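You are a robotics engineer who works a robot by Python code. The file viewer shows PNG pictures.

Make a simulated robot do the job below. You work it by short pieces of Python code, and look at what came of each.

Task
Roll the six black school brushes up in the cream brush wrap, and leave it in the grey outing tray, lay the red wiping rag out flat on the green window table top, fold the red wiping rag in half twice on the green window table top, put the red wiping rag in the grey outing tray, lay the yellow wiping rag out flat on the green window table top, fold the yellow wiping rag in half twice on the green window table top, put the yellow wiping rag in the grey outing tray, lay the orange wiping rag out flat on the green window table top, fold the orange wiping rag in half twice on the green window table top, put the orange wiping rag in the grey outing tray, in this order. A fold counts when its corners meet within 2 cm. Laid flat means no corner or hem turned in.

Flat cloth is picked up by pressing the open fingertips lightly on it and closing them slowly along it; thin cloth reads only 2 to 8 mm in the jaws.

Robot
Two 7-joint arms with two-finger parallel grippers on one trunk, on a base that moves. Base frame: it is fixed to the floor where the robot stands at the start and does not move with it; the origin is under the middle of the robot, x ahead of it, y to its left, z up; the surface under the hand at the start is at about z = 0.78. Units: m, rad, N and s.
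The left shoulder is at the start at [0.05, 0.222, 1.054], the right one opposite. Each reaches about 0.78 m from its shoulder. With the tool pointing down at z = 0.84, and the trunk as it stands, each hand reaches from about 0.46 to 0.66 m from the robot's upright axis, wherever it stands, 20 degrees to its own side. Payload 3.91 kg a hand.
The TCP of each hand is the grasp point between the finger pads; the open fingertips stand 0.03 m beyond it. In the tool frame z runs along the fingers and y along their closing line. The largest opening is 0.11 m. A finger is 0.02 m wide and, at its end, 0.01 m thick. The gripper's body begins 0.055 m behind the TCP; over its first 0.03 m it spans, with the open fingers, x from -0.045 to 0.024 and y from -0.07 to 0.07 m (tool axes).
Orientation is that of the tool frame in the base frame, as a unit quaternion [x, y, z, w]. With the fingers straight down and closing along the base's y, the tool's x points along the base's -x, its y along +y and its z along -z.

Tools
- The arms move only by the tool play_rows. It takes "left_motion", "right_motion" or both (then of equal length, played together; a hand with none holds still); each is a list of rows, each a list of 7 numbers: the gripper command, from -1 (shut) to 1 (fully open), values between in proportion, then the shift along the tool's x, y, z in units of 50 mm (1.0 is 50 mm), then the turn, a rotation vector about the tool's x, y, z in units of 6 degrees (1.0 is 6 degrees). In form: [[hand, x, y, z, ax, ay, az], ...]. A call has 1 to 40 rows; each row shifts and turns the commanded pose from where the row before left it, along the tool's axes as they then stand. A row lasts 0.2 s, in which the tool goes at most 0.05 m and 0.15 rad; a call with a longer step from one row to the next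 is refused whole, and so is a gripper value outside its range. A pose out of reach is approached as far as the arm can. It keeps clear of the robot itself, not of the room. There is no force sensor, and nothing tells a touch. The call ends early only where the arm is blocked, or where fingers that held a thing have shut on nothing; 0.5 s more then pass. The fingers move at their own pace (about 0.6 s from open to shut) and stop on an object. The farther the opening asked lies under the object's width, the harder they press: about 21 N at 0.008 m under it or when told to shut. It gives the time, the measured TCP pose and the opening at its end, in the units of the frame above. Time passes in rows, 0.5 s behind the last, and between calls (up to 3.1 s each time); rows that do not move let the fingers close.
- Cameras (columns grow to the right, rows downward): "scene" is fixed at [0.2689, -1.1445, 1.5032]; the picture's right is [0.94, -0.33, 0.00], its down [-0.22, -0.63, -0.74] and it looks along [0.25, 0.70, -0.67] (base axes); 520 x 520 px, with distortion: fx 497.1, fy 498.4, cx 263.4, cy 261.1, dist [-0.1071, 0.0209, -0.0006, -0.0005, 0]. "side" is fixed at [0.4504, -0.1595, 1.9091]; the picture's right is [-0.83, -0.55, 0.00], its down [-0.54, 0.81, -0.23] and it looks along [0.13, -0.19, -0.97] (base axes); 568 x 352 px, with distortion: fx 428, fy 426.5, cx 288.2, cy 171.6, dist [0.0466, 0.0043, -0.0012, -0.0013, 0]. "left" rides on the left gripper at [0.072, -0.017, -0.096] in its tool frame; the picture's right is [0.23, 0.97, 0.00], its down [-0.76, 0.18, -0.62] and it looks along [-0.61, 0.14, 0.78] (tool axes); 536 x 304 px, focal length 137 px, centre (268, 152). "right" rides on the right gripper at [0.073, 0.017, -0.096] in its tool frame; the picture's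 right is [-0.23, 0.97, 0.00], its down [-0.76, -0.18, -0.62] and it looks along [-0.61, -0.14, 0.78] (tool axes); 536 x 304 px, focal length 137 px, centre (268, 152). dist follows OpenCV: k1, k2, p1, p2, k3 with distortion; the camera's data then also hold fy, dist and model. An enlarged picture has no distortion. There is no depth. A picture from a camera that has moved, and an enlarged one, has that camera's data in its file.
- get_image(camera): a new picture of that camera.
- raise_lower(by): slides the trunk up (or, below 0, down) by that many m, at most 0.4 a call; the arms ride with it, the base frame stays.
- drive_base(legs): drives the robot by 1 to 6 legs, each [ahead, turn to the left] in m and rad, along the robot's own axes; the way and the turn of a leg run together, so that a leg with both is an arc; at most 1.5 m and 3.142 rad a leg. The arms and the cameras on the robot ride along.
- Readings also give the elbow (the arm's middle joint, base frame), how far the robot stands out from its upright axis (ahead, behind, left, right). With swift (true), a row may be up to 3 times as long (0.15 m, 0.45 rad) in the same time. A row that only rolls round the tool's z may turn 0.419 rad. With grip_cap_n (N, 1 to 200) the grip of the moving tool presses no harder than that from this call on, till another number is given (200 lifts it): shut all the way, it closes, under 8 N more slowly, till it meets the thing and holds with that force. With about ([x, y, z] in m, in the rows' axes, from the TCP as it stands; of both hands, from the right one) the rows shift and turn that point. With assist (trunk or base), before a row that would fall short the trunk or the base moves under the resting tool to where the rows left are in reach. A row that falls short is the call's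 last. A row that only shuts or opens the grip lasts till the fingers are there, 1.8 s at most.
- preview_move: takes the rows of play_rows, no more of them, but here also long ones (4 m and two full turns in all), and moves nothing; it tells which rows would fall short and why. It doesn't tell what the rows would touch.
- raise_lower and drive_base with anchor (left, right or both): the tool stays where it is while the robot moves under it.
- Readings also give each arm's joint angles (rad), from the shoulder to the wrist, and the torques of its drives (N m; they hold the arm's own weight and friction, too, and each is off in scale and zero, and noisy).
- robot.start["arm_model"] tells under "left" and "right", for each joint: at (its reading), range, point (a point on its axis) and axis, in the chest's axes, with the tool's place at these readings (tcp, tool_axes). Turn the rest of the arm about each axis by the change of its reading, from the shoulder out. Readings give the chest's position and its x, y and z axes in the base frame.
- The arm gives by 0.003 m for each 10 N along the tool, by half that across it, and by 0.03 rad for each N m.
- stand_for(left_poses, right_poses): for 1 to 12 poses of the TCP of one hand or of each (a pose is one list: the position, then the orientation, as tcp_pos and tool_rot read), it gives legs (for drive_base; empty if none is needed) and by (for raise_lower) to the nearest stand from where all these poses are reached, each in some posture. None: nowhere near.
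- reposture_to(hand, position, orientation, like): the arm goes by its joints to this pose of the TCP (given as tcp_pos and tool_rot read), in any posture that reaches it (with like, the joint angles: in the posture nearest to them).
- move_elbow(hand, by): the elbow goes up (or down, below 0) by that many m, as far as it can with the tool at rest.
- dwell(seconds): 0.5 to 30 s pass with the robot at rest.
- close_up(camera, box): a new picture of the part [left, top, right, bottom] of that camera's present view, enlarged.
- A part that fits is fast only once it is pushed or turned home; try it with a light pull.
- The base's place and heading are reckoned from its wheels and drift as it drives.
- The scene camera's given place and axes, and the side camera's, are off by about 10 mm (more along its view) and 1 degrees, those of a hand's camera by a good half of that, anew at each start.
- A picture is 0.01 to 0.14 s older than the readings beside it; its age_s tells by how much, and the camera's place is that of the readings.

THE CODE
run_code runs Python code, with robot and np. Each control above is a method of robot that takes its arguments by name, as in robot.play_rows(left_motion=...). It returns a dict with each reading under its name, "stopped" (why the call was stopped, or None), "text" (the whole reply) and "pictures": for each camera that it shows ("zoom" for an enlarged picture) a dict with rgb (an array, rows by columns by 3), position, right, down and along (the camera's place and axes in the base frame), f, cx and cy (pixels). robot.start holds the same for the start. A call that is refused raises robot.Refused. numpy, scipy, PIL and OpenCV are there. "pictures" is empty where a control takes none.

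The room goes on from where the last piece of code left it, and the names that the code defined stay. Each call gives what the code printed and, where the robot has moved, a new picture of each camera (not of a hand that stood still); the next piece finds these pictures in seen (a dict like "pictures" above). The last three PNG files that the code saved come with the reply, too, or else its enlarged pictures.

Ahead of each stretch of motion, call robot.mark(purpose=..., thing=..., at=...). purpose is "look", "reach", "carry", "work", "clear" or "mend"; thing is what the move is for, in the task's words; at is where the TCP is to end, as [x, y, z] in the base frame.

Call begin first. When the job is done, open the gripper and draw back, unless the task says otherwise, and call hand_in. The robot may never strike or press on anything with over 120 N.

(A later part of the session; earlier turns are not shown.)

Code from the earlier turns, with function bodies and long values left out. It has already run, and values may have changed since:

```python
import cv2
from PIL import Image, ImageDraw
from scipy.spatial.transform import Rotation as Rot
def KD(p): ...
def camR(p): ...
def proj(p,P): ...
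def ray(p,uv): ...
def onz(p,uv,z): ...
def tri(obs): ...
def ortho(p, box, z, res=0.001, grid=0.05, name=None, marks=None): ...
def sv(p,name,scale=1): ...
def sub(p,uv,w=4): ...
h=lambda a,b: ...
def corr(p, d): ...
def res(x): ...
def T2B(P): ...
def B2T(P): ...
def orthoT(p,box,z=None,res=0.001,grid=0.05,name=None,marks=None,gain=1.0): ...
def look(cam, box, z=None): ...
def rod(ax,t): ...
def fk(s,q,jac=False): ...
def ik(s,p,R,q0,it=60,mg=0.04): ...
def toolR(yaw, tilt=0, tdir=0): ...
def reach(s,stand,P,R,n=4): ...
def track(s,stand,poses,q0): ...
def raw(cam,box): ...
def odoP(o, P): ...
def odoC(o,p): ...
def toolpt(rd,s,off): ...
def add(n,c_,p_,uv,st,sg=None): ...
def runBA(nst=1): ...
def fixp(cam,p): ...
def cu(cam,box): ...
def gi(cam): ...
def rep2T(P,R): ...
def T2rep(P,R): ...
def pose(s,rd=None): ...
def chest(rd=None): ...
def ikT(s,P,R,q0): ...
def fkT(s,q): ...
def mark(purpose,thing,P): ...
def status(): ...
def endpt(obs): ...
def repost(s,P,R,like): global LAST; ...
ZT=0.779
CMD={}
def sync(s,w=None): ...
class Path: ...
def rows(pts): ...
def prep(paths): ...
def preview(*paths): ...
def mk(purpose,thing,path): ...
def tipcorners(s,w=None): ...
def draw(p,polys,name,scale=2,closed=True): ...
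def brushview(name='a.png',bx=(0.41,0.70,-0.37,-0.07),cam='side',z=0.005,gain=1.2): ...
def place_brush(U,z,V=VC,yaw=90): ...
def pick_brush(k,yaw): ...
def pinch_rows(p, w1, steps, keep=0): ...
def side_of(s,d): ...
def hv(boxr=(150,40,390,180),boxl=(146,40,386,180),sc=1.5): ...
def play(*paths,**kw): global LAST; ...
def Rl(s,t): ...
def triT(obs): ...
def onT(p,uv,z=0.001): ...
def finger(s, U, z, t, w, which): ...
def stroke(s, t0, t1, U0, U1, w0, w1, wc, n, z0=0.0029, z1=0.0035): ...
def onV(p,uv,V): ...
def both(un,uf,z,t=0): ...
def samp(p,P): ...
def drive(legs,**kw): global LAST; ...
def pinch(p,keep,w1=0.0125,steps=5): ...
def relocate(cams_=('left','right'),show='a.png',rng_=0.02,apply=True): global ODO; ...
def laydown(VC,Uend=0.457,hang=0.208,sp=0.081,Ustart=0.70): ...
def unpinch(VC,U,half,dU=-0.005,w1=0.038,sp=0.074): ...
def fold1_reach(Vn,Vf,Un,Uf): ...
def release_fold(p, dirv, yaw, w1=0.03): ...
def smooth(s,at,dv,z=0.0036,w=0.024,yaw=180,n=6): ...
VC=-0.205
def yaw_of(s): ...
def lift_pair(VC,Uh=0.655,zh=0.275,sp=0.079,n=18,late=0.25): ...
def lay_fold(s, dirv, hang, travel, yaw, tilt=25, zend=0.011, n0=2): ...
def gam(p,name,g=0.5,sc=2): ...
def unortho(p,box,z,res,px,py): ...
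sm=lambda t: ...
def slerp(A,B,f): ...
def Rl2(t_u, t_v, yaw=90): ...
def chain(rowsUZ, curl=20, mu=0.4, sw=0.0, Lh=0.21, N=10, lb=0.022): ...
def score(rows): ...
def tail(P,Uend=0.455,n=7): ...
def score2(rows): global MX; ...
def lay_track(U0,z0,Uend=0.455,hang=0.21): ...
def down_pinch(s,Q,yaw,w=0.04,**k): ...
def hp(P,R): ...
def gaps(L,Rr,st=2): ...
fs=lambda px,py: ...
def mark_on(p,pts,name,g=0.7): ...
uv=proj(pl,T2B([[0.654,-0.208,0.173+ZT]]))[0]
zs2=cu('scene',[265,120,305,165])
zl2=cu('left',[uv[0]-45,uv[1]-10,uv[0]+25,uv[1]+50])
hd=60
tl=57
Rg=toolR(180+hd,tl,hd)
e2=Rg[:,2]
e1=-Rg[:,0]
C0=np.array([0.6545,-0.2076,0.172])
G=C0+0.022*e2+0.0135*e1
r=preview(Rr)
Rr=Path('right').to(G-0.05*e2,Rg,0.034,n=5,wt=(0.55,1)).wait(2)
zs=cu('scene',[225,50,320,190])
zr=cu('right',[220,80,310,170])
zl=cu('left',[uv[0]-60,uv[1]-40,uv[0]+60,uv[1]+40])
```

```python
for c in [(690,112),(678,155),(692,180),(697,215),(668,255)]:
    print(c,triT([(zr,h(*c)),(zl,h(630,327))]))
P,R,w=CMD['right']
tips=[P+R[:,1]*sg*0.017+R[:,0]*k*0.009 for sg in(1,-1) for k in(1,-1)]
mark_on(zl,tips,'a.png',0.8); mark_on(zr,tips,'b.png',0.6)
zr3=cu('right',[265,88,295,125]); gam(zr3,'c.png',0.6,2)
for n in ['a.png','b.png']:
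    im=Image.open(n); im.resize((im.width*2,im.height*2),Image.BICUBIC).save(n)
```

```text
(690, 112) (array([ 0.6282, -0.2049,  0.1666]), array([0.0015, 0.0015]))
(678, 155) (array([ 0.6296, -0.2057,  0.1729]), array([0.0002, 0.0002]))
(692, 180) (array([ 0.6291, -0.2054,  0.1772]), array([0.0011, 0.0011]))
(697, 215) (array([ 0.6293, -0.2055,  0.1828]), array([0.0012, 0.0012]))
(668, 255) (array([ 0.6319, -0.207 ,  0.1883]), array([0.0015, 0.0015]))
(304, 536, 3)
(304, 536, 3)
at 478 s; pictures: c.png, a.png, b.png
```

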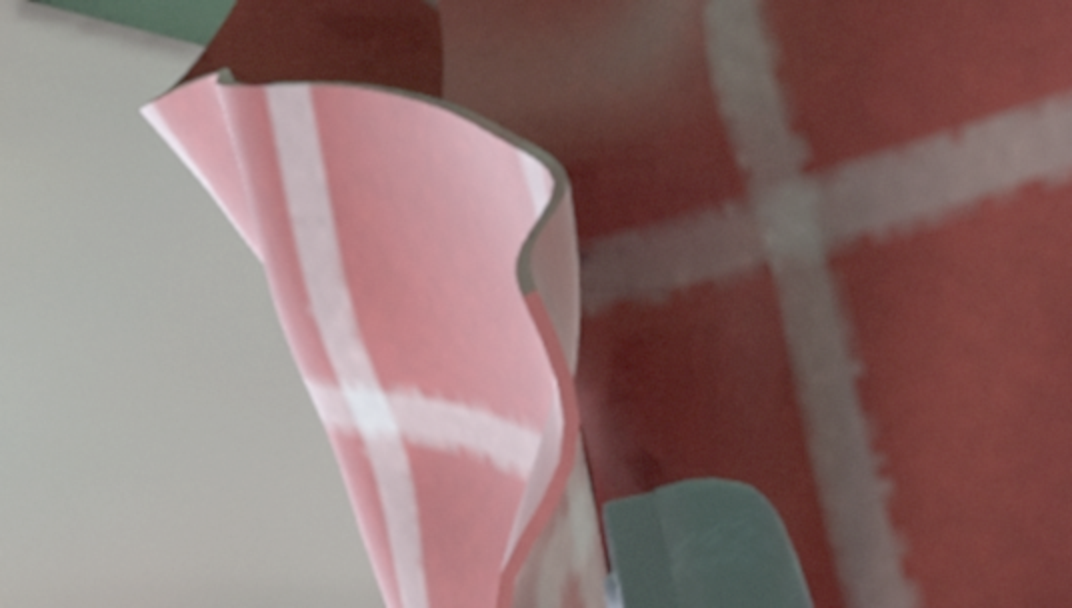

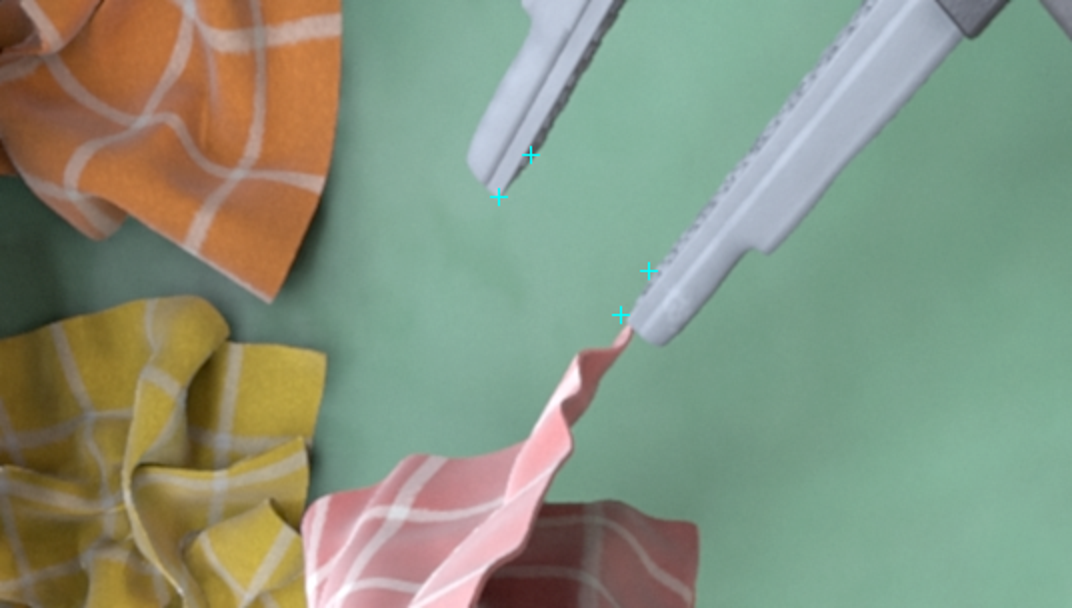

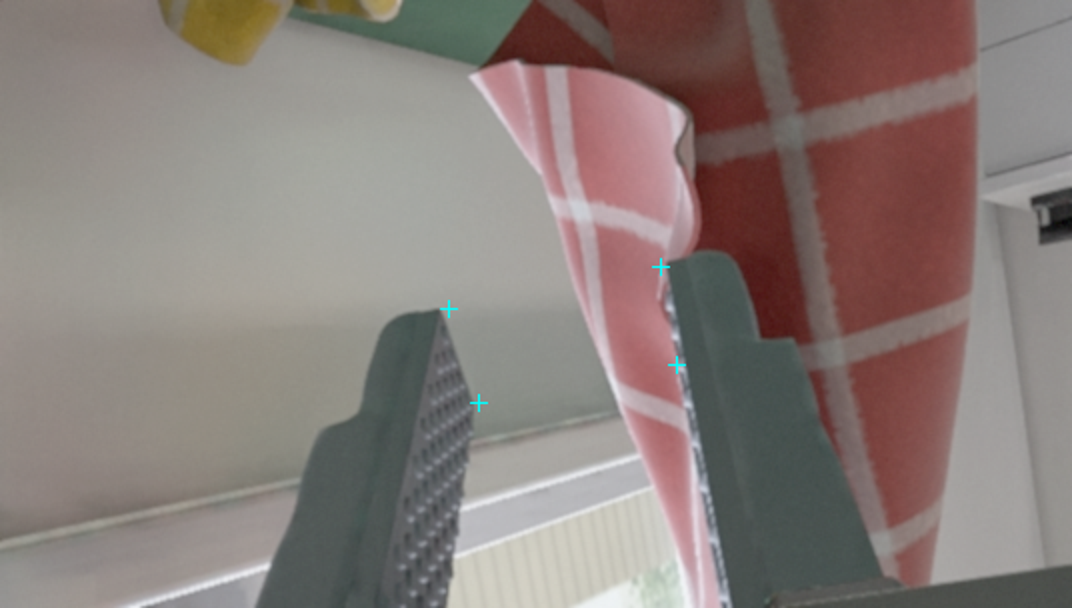

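```python
C0,e=triT([(zr3,h(530,290)),(zl,h(630,327))]); print(C0,e)
cam=B2T(np.array(zr3['position']))-[0,0,ZT]; d=C0-cam; print('ray heading',np.degrees(np.arctan2(d[1],d[0])))
print('hem',triT([(zr3,h(503,585)),(zl,h(580,355))]), 'lower',triT([(zr3,h(555,180)),(zl,h(520,452))]))
hd=58; tl=57
Rg=toolR(180+hd,tl,hd); e2=Rg[:,2]; e1=-Rg[:,0]
G=C0+0.022*e2+0.0135*e1
Rr=Path('right').to(G-0.036*e2,Rg,0.034,via=[G-0.055*e2],n=4).to(G,n=4).wait(1)
r=preview(Rr)
if 'every row' in r['text']:
    mk('mend','red wiping rag',Rr); play(Rr)
    zr=cu('right',[220,80,310,170]); gam(zr,'b.png',0.6,2)
    zl=cu('left',[uv[0]-60,uv[1]-40,uv[0]+60,uv[1]+40]); gam(zl,'c.png',0.8,2)
```

```text
[ 0.6328 -0.2076  0.1745] [0.0034 0.0034]
ray heading 61.14091827227896
hem (array([ 0.6434, -0.2012,  0.1921]), array([0.003, 0.003])) lower (array([ 0.6522, -0.1732,  0.1573]), array([0.0004, 0.0004]))
9 rows: every row is in reach
right tip [ 0.6457 -0.1865  0.1736] err mm [-0.8 -0.8 -0.2] rot err [-0.  -0.2  0.5] w 0.0341 q [ 2.28  0.51 -2.37  1.98  0.8  -0.07  1.28] tq [11.24, -0.01, 5.6, -2.52]
at 481 s; pictures: scene, right, side, b.png, c.png
```

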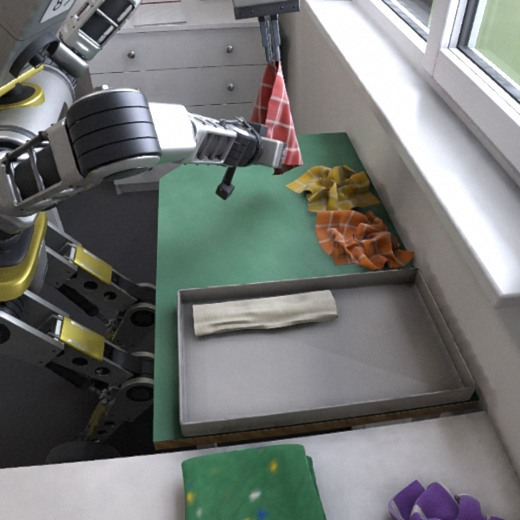

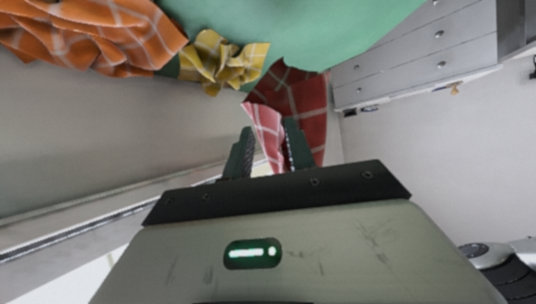

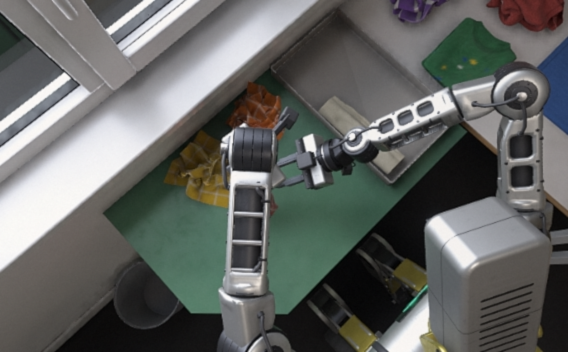

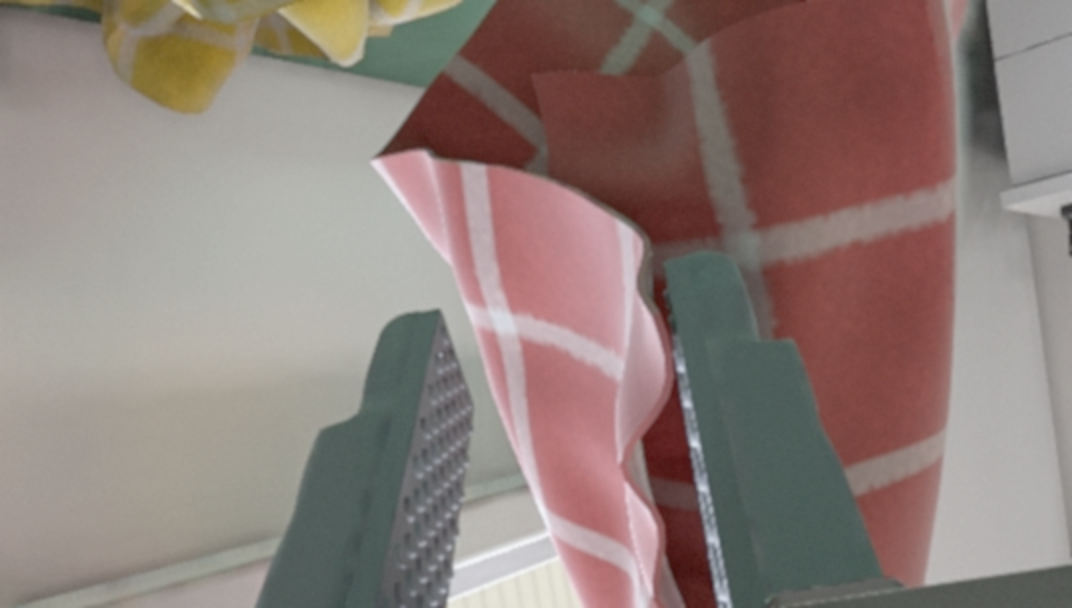

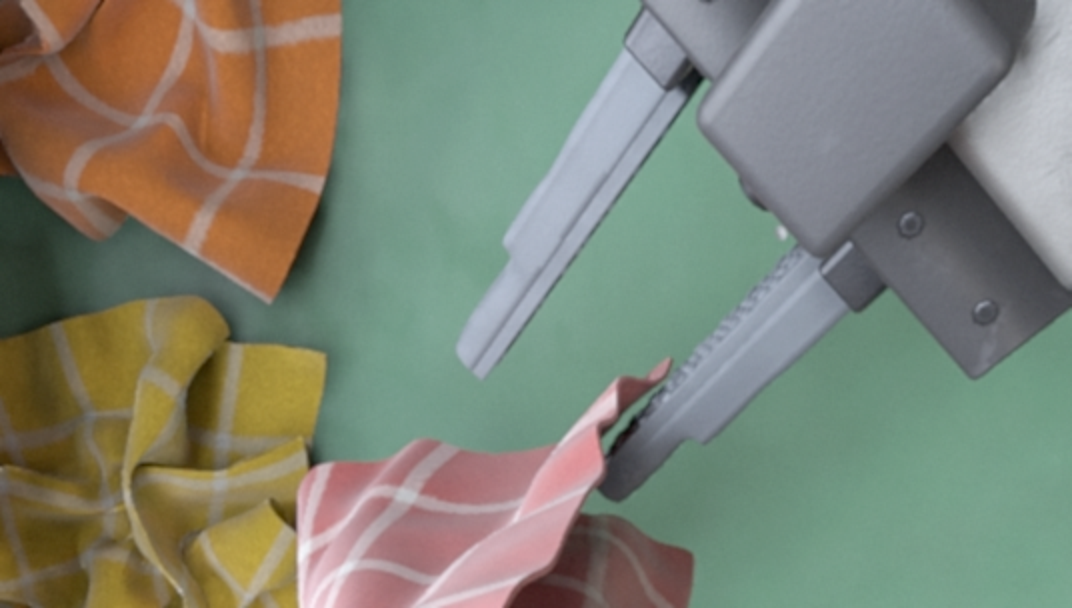

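```python
zr3=cu('right',[265,105,295,150]); gam(zr3,'a.png',0.6,2)
P,R,w=CMD['right']
for c in [(640,285),(650,305),(668,350)]:
    X,e=triT([(zr,h(*c)),(zl,h(668,360))]); print(c,X,e,((X-P)@R).round(4))
X,e=triT([(zr,h(622,460)),(zl,h(620,382))]); print('hem',X,e,((X-P)@R).round(4))
```

```text
(640, 285) [ 0.6199 -0.2008  0.1708] [0.0013 0.0013] [ 0.0172  0.0145 -0.0209]
(650, 305) [ 0.6197 -0.2006  0.1736] [0.0007 0.0007] [ 0.0148  0.0148 -0.0224]
(668, 350) [ 0.6194 -0.2004  0.1797] [0.0003 0.0003] [ 0.0097  0.0152 -0.0257]
hem [ 0.6314 -0.1961  0.1938] [0.0009 0.0009] [-0.0076  0.0073 -0.025 ]
at 481 s; pictures: a.png
```

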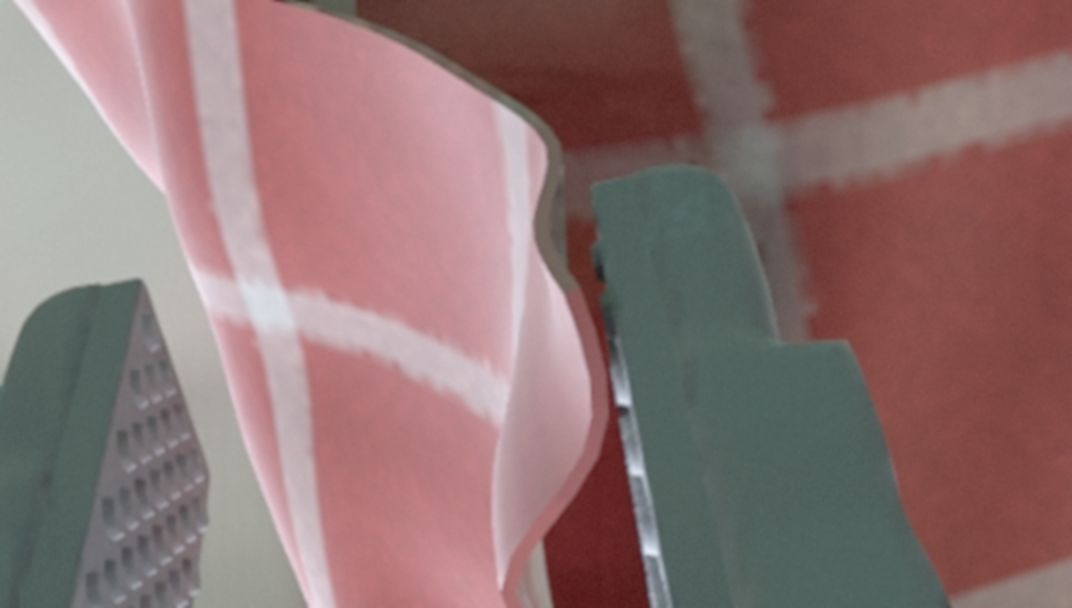

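```python
P,R,w=CMD['right']
Rr=Path('right').to(P+R[:,1]*0.010-R[:,2]*0.002,R,0.013,n=3,ease=False).grip(0).wait(2)
mk('mend','red wiping rag',Rr); play(Rr)
zr=cu('right',[220,80,310,170]); gam(zr,'b.png',0.6,2)
zl=cu('left',[uv[0]-60,uv[1]-40,uv[0]+60,uv[1]+40]); gam(zl,'c.png',0.8,2)
```

```text
right tip [ 0.6366 -0.1821  0.1748] err mm [-0.5 -0.3 -0.1] rot err [-0.1 -0.3 -0.1] w 0.0019 q [ 2.27  0.52 -2.33  2.02  0.8  -0.13  1.29] tq [11.36, 0.24, 5.09, -2.07]
at 482 s; pictures: scene, right, side, b.png, c.png
```

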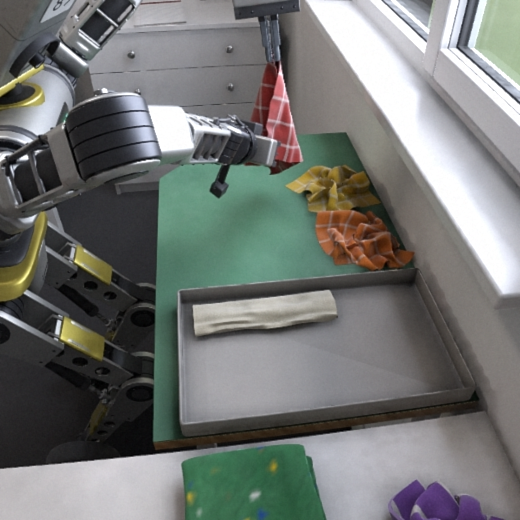

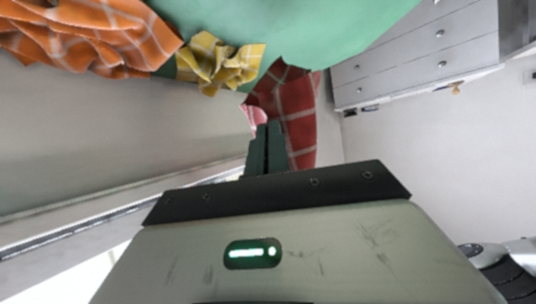

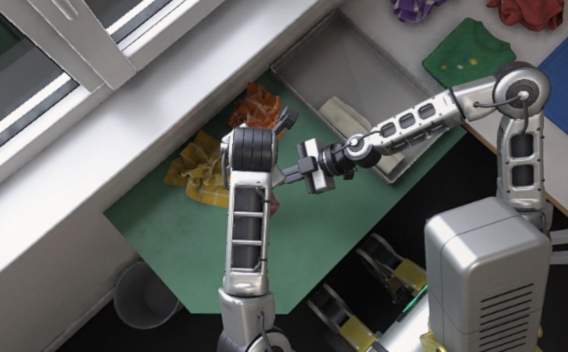

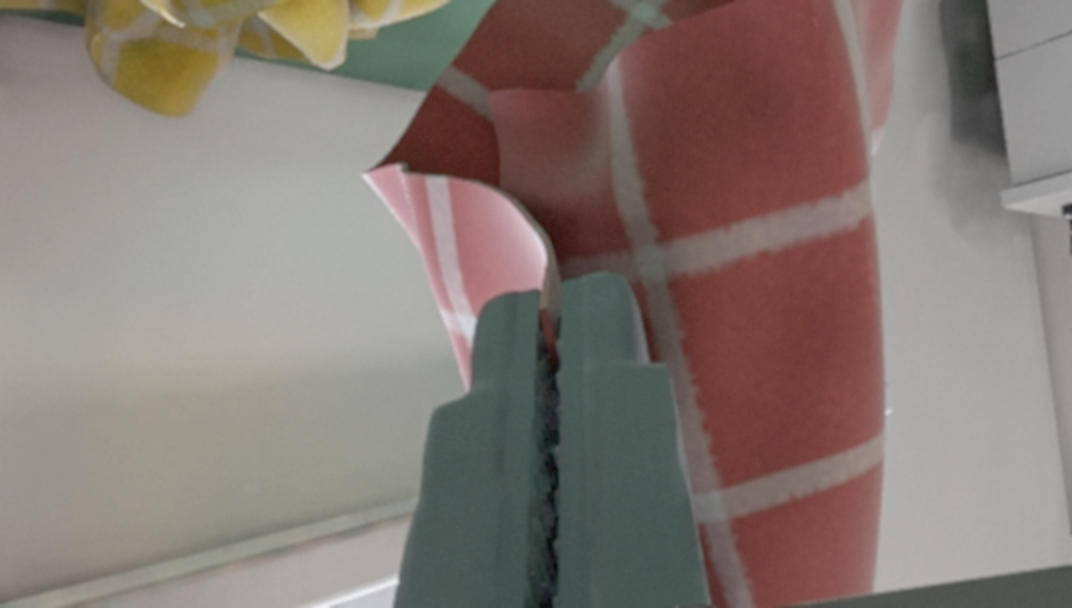

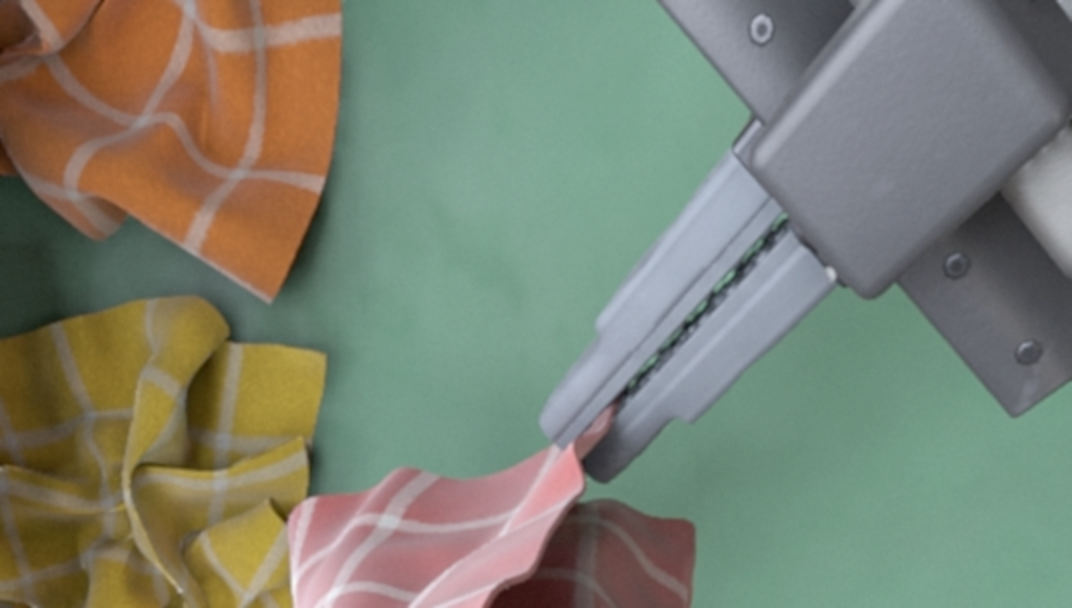

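```python
PL0,RL0,_=CMD['left']; PR0,RR0,_=CMD['right']
Uh,zh,sp=0.53,0.275,0.100
n=26; L,Rr=Path('left'),Path('right')
c0=(PL0+PR0)/2; d0=(PL0-PR0); r0=np.linalg.norm(d0)/2; u0=d0/np.linalg.norm(d0); u1=np.array([0,1.,0])
ax=np.cross(u0,u1); ang=np.arccos(u0@u1); ax/=np.linalg.norm(ax)
for k in range(1,n+1):
    t=k/n; fy=sm(t/0.85)*0.6+0.4*min(t/0.85,1); fr=sm((t-0.12)/0.88)
    u=Rot.from_rotvec(ax*ang*fr).apply(u0); r=r0+(sp-r0)*sm((t-0.3)/0.7)
    c=c0+(np.array([Uh,VC,zh])-c0)*sm(t)+[0,0,0.025*np.sin(np.pi*t)]
    L.add(c+u*r,toolR(263+(90-263)*fy,8*(1-fy),-20),0); Rr.add(c-u*r,slerp(RR0,toolR(270),fr),0)
print(r0,gaps(L,Rr)); print([p[0].round(3) for p in L.pts[::4]],[p[0].round(3) for p in Rr.pts[::4]])
print(max(Rot.from_matrix(a[1].T@b[1]).magnitude() for a,b in zip(L.pts,L.pts[1:])))
r=preview(L,Rr)
```

```text
0.0867527869549313 [0.174, 0.174, 0.174, 0.174, 0.174, 0.175, 0.177, 0.181, 0.185, 0.189, 0.193, 0.197, 0.199, 0.2]
[array([ 0.65 , -0.15 ,  0.345]), array([ 0.643, -0.152,  0.357]), array([ 0.624, -0.145,  0.365]), array([ 0.599, -0.13 ,  0.362]), array([ 0.571, -0.114,  0.343]), array([ 0.547, -0.106,  0.312]), array([ 0.532, -0.105,  0.284])] [array([ 0.637, -0.182,  0.175]), array([ 0.63 , -0.185,  0.188]), array([ 0.612, -0.204,  0.203]), array([ 0.588, -0.237,  0.221]), array([ 0.564, -0.27 ,  0.244]), array([ 0.544, -0.294,  0.267]), array([ 0.532, -0.304,  0.278])]
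0.17751406845186976
26 rows: every row is in reach
at 482 s; pictures: scene, side
```

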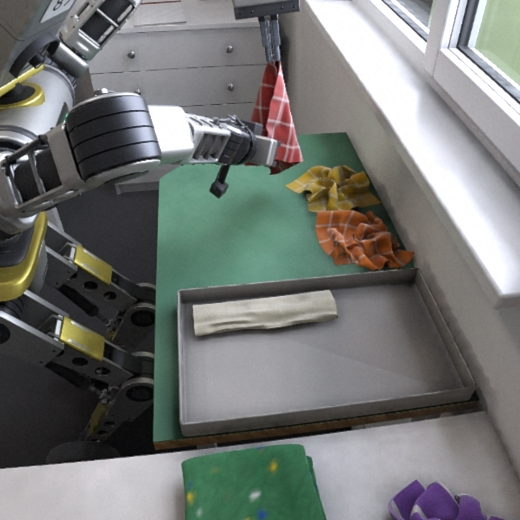

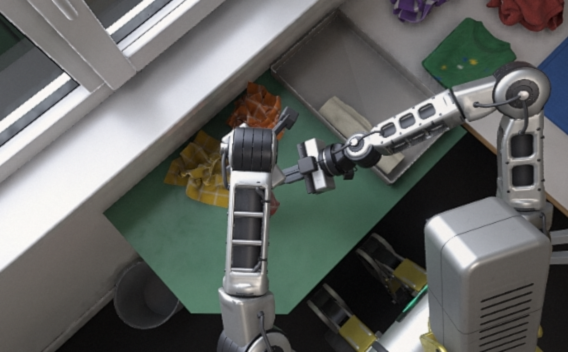

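```python
n=32; L,Rr=Path('left'),Path('right')
for k in range(1,n+1):
    t=k/n; fy=sm(t/0.87)*0.5+0.5*min(t/0.87,1); fr=sm((t-0.12)/0.88)
    u=Rot.from_rotvec(ax*ang*fr).apply(u0); r=r0+(sp-r0)*sm((t-0.3)/0.7)
    c=c0+(np.array([Uh,VC,zh])-c0)*sm(t)+[0,0,0.025*np.sin(np.pi*t)]
    L.add(c+u*r,toolR(263+(90-263)*fy,8*(1-fy),-20),0); Rr.add(c-u*r,slerp(RR0,toolR(270),fr),0)
print(max(Rot.from_matrix(a[1].T@b[1]).magnitude() for a,b in zip(L.pts,L.pts[1:])))
r=preview(L,Rr)
if 'every row' in r['text']:
    mk('mend','red wiping rag',Rr); play(L,Rr)
    zs=cu('scene',[130,40,330,260]); gam(zs,'a.png',0.8,2); gam(gi('left'),'b.png',0.7,2); gam(gi('right'),'c.png',0.7,2)
```

```text
0.13560570635134633
32 rows: every row is in reach
left tip [ 0.5306 -0.1046  0.276 ] err mm [0.6 0.4 1. ] rot err [-0.3 -0.2  0. ] w 0.0019 q [ 2.17  0.54 -1.58  1.71  2.13 -1.78 -0.34] tq [9.59, -1.07, 4.46, -2.48]
right tip [ 0.5306 -0.3057  0.2756] err mm [ 0.6 -0.7  0.6] rot err [-0.1  0.1 -0. ] w 0.0019 q [ 2.64  0.41 -2.2   1.72 -0.64  1.45  2.51] tq [9.09, -0.14, 4.09, -3.79]
at 490 s; pictures: scene, right, left, side, a.png, b.png, c.png
```

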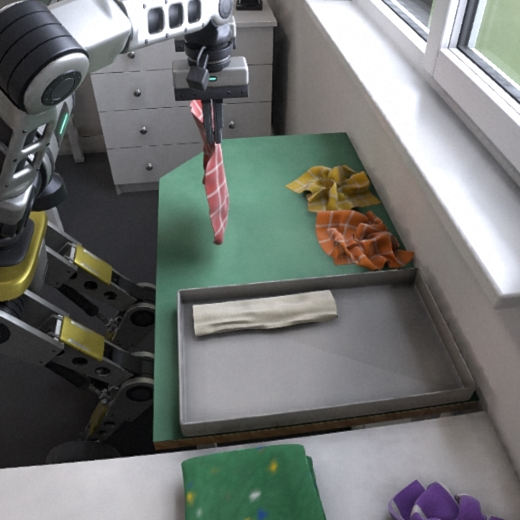

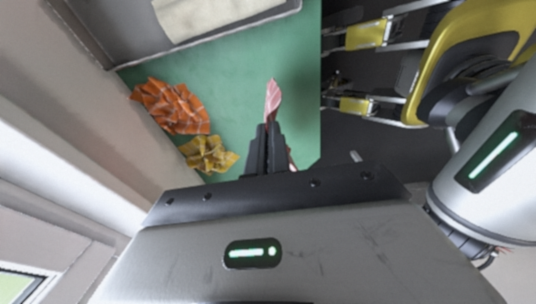

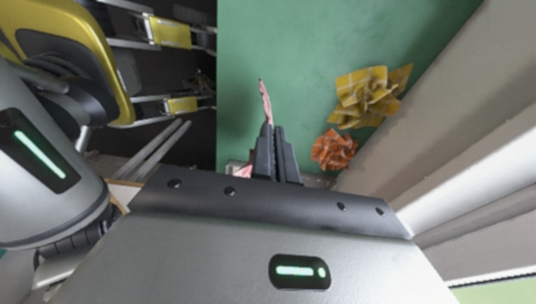

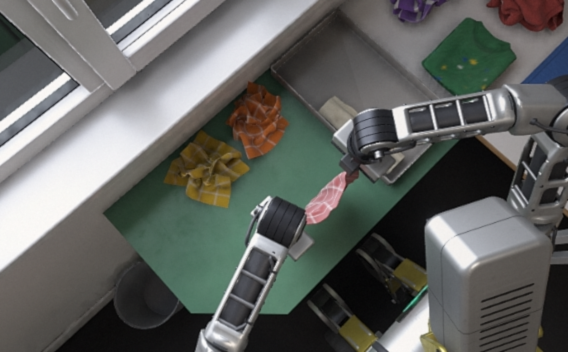

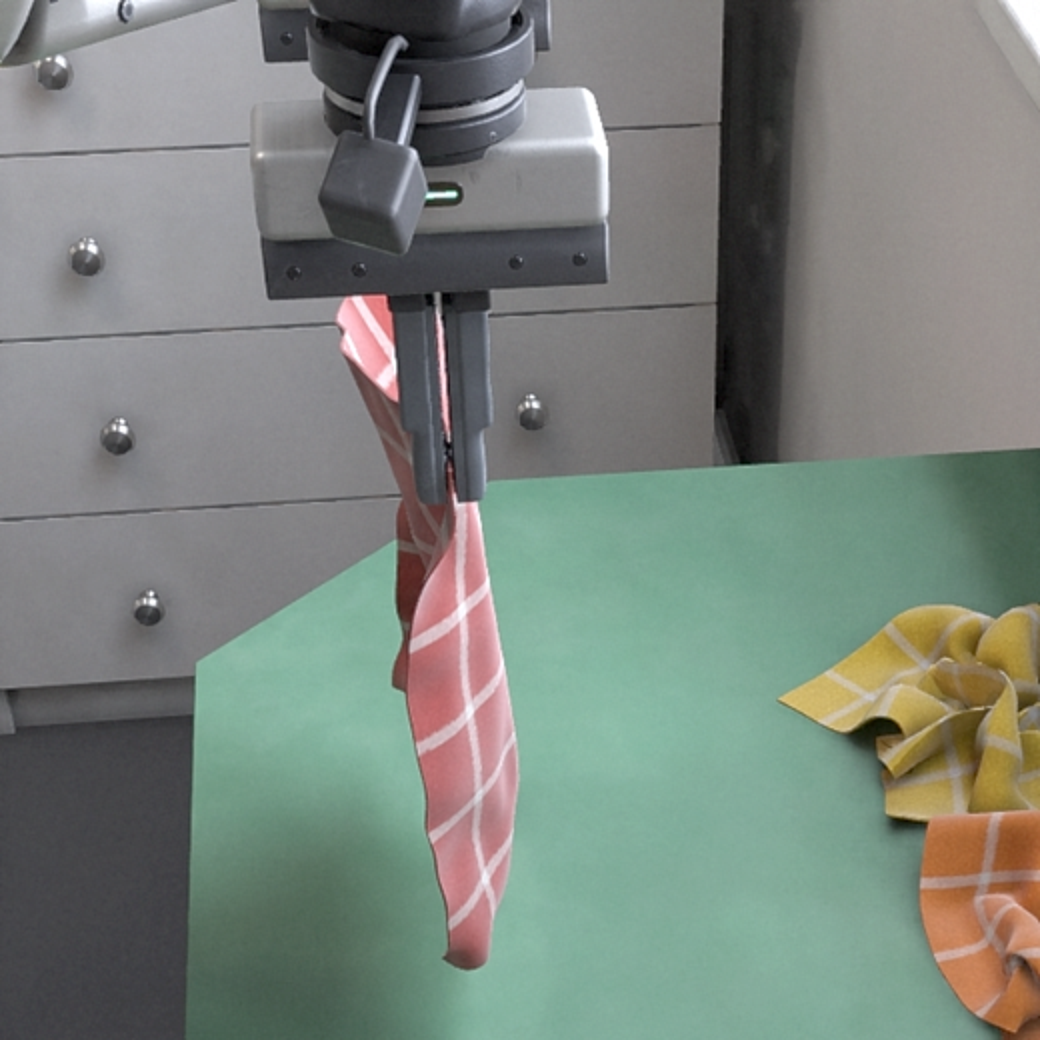

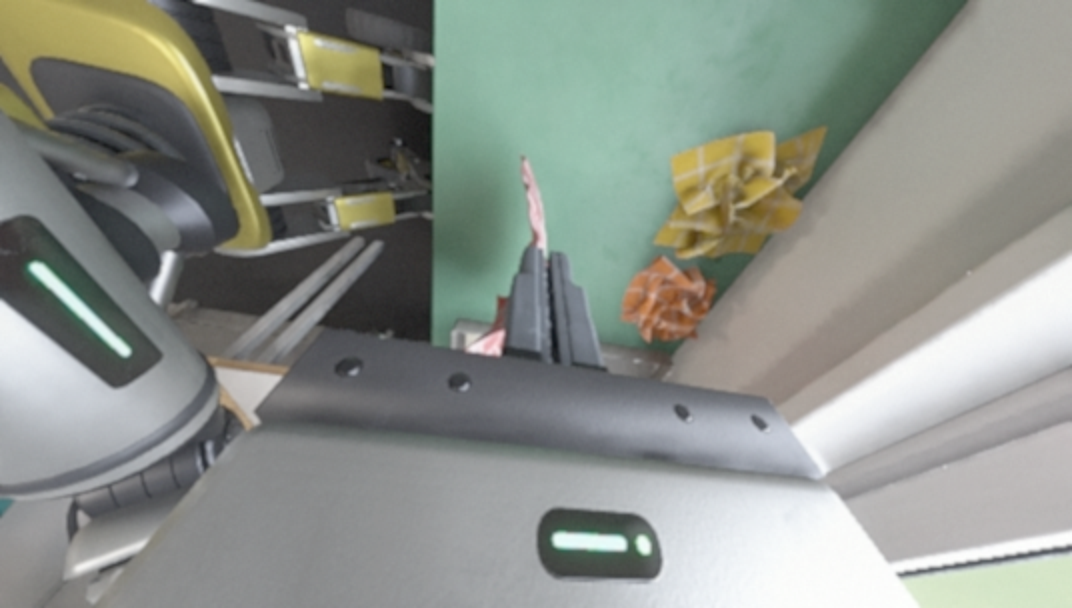

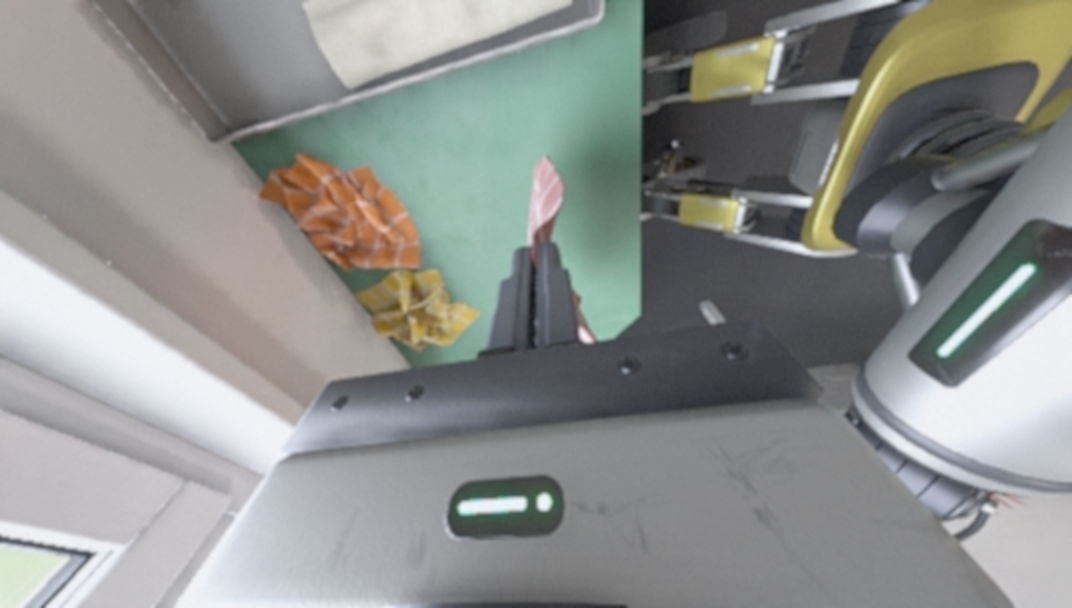

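```python
zl=cu('left',[235,70,305,135]); zr=cu('right',[238,70,308,135]); zd=cu('side',[290,160,370,235])
gam(zl,'a.png',0.8,2); gam(zr,'b.png',0.8,2); gam(zd,'c.png',0.8,2)
print('R bottom',triT([(zs,h(445,958)),(gi('right'),h(546,156))]))
print('L bottom',triT([(zs,h(405,690)),(gi('left'),h(524,157))]))
```

```text
R bottom (array([ 0.5177, -0.3159,  0.0623]), array([0.0022, 0.0022]))
L bottom (array([ 0.5094, -0.0988,  0.0479]), array([0.0022, 0.0022]))
at 490 s; pictures: a.png, b.png, c.png
```

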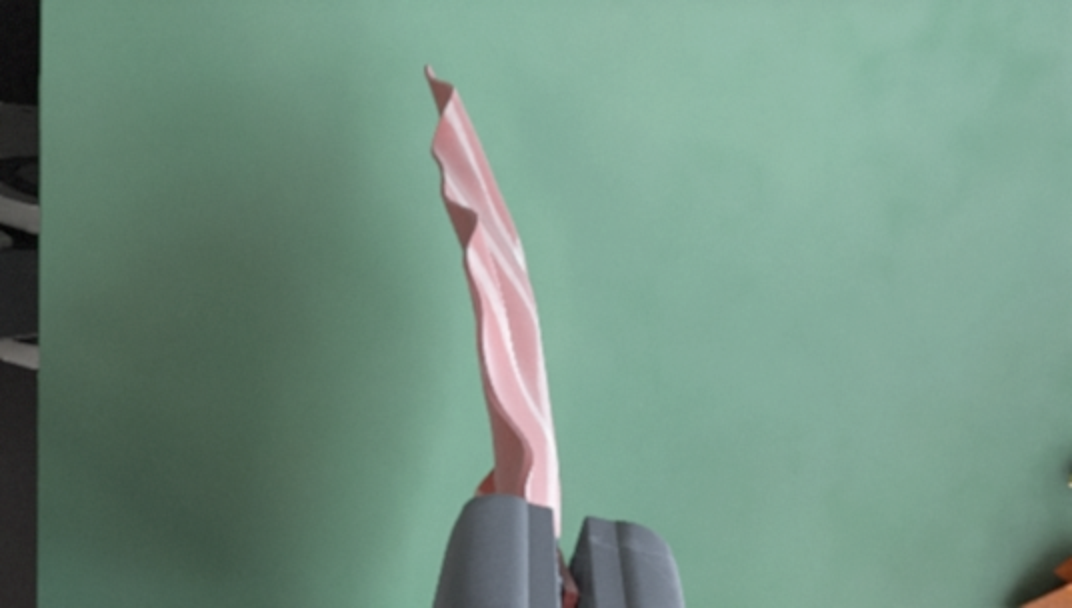

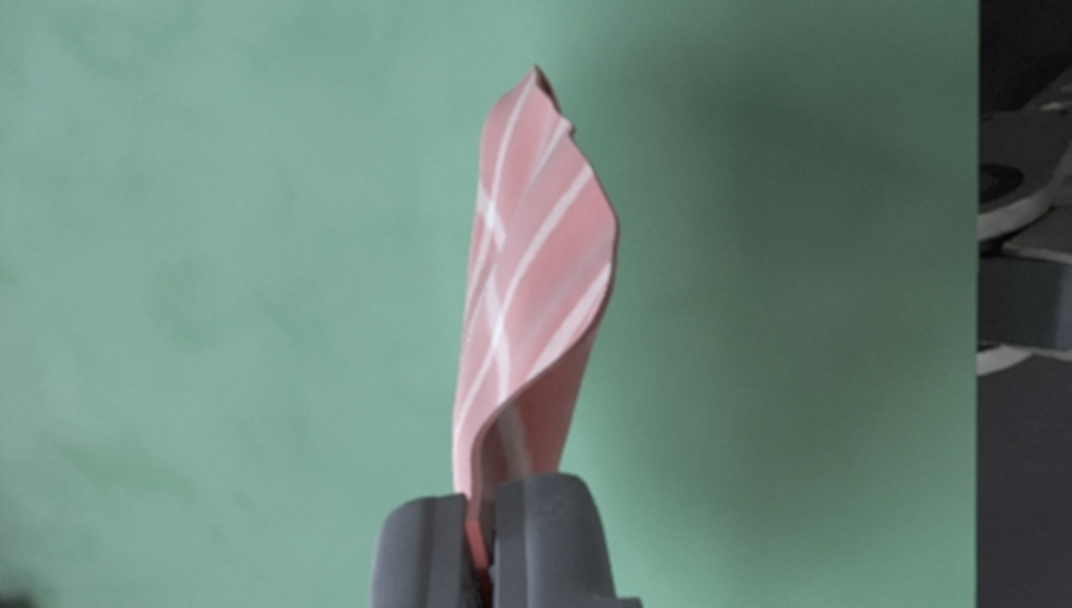

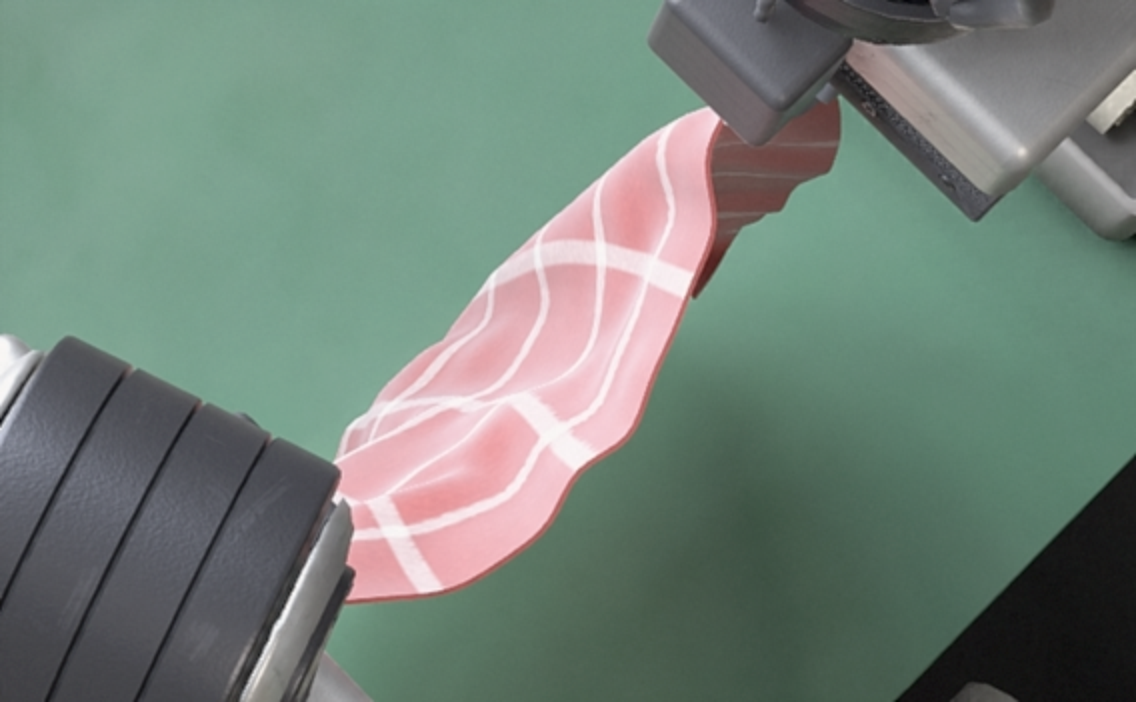

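```python
tr1=[(0.53,0.275),(0.528,0.256),(0.535,0.24),(0.577,0.221),(0.617,0.195),(0.652,0.167),(0.68,0.141),(0.697,0.122)]
tr2=[(0.692,0.112),(0.672,0.103),(0.648,0.09),(0.625,0.072),(0.605,0.052),(0.592,0.034),(0.585,0.022)]
def simf(tr):
    rows_=[(1.2-a,b) for a,b in tr]
    x=chain(rows_,curl=[-20,-10,0,10,20,-10,-10],mu=[.4,.4,.4,.4,.4,.25,.7],Lh=0.228,N=10)
    x=x.copy(); x[...,0]=1.2-x[...,0]; return x
def drawx(xs,name):
    im=np.full((330*len(xs),900,3),255,np.uint8)
    for j,x in enumerate(xs):
        for i,xx in enumerate(x):
            pts=np.c_[(xx[:,0]-0.45)*2500,330*(j+1)-10-xx[:,1]*2500].astype(np.int32)
            cv2.polylines(im,[pts],False,[(255,0,0),(0,150,0),(0,0,255),(200,100,0),(150,0,150),(0,150,150),(0,0,0)][i%7],1)
    Image.fromarray(im).save(name)
x1=simf(tr1); x2=simf(tr1+tr2)
print(x1[:,-1,0].round(3),x2[:,-1,0].round(3),x2[:,:,0].max(1).round(3))
drawx([x1,x2],'a.png')
```

```text
[0.55  0.551 0.553 0.555 0.558 0.558 0.543] [0.55  0.551 0.553 0.555 0.558 0.558 0.543] [0.664 0.665 0.668 0.669 0.672 0.672 0.66 ]
at 490 s; pictures: a.png
```

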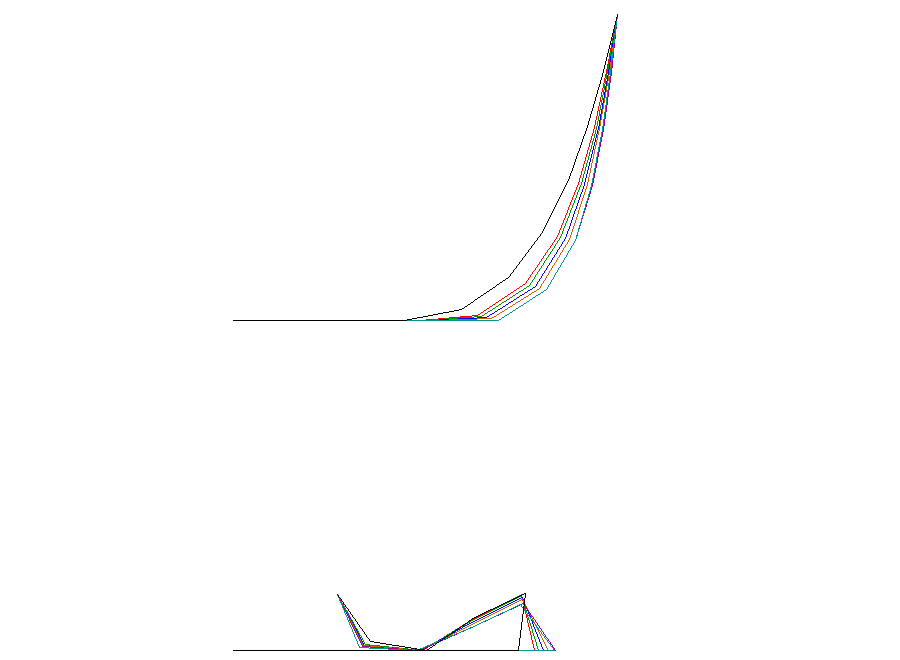

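```python
VC=-0.208
L,Rr=Path('left'),Path('right')
tr=[(0.529,0.273,0.1025),(0.528,0.268,0.105),(0.527,0.261,0.107),(0.528,0.252,0.1075),(0.535,0.24,0.1075)]+[(a,b,0.1075) for a,b in tr1[3:]]
for i,(a,b,s_) in enumerate(tr):
    vc=-0.205+(VC+0.205)*min(1,(i+1)/4)
    L.add([a,vc+s_,b],toolR(90),0); Rr.add([a,vc-s_,b],toolR(270),0)
r=preview(L,Rr)
if 'every row' in r['text']:
    mk('work','red wiping rag',Rr); play(L,Rr)
    zs=cu('scene',[160,90,340,270]); gam(zs,'a.png',0.8,2); gam(gi('left'),'b.png',0.7,2); gam(gi('right'),'c.png',0.7,2)
```

```text
10 rows: every row is in reach
left tip [ 0.6981 -0.1003  0.1232] err mm [1.1 0.2 1.2] rot err [-0.1 -0.2 -0. ] w 0.0019 q [ 1.81  0.32 -1.76  1.14  1.83 -1.56 -0.77] tq [14.66, 0.9, 4.68, -1.27]
right tip [ 0.6968 -0.3155  0.122 ] err mm [-0.2  0.   0. ] rot err [-0.1  0.1  0. ] w 0.0019 q [ 2.04  0.26 -2.2   1.18 -0.95  1.34  2.28] tq [15.6, 1.09, 4.54, -2.56]
at 493 s; pictures: scene, right, left, side, a.png, b.png, c.png
```

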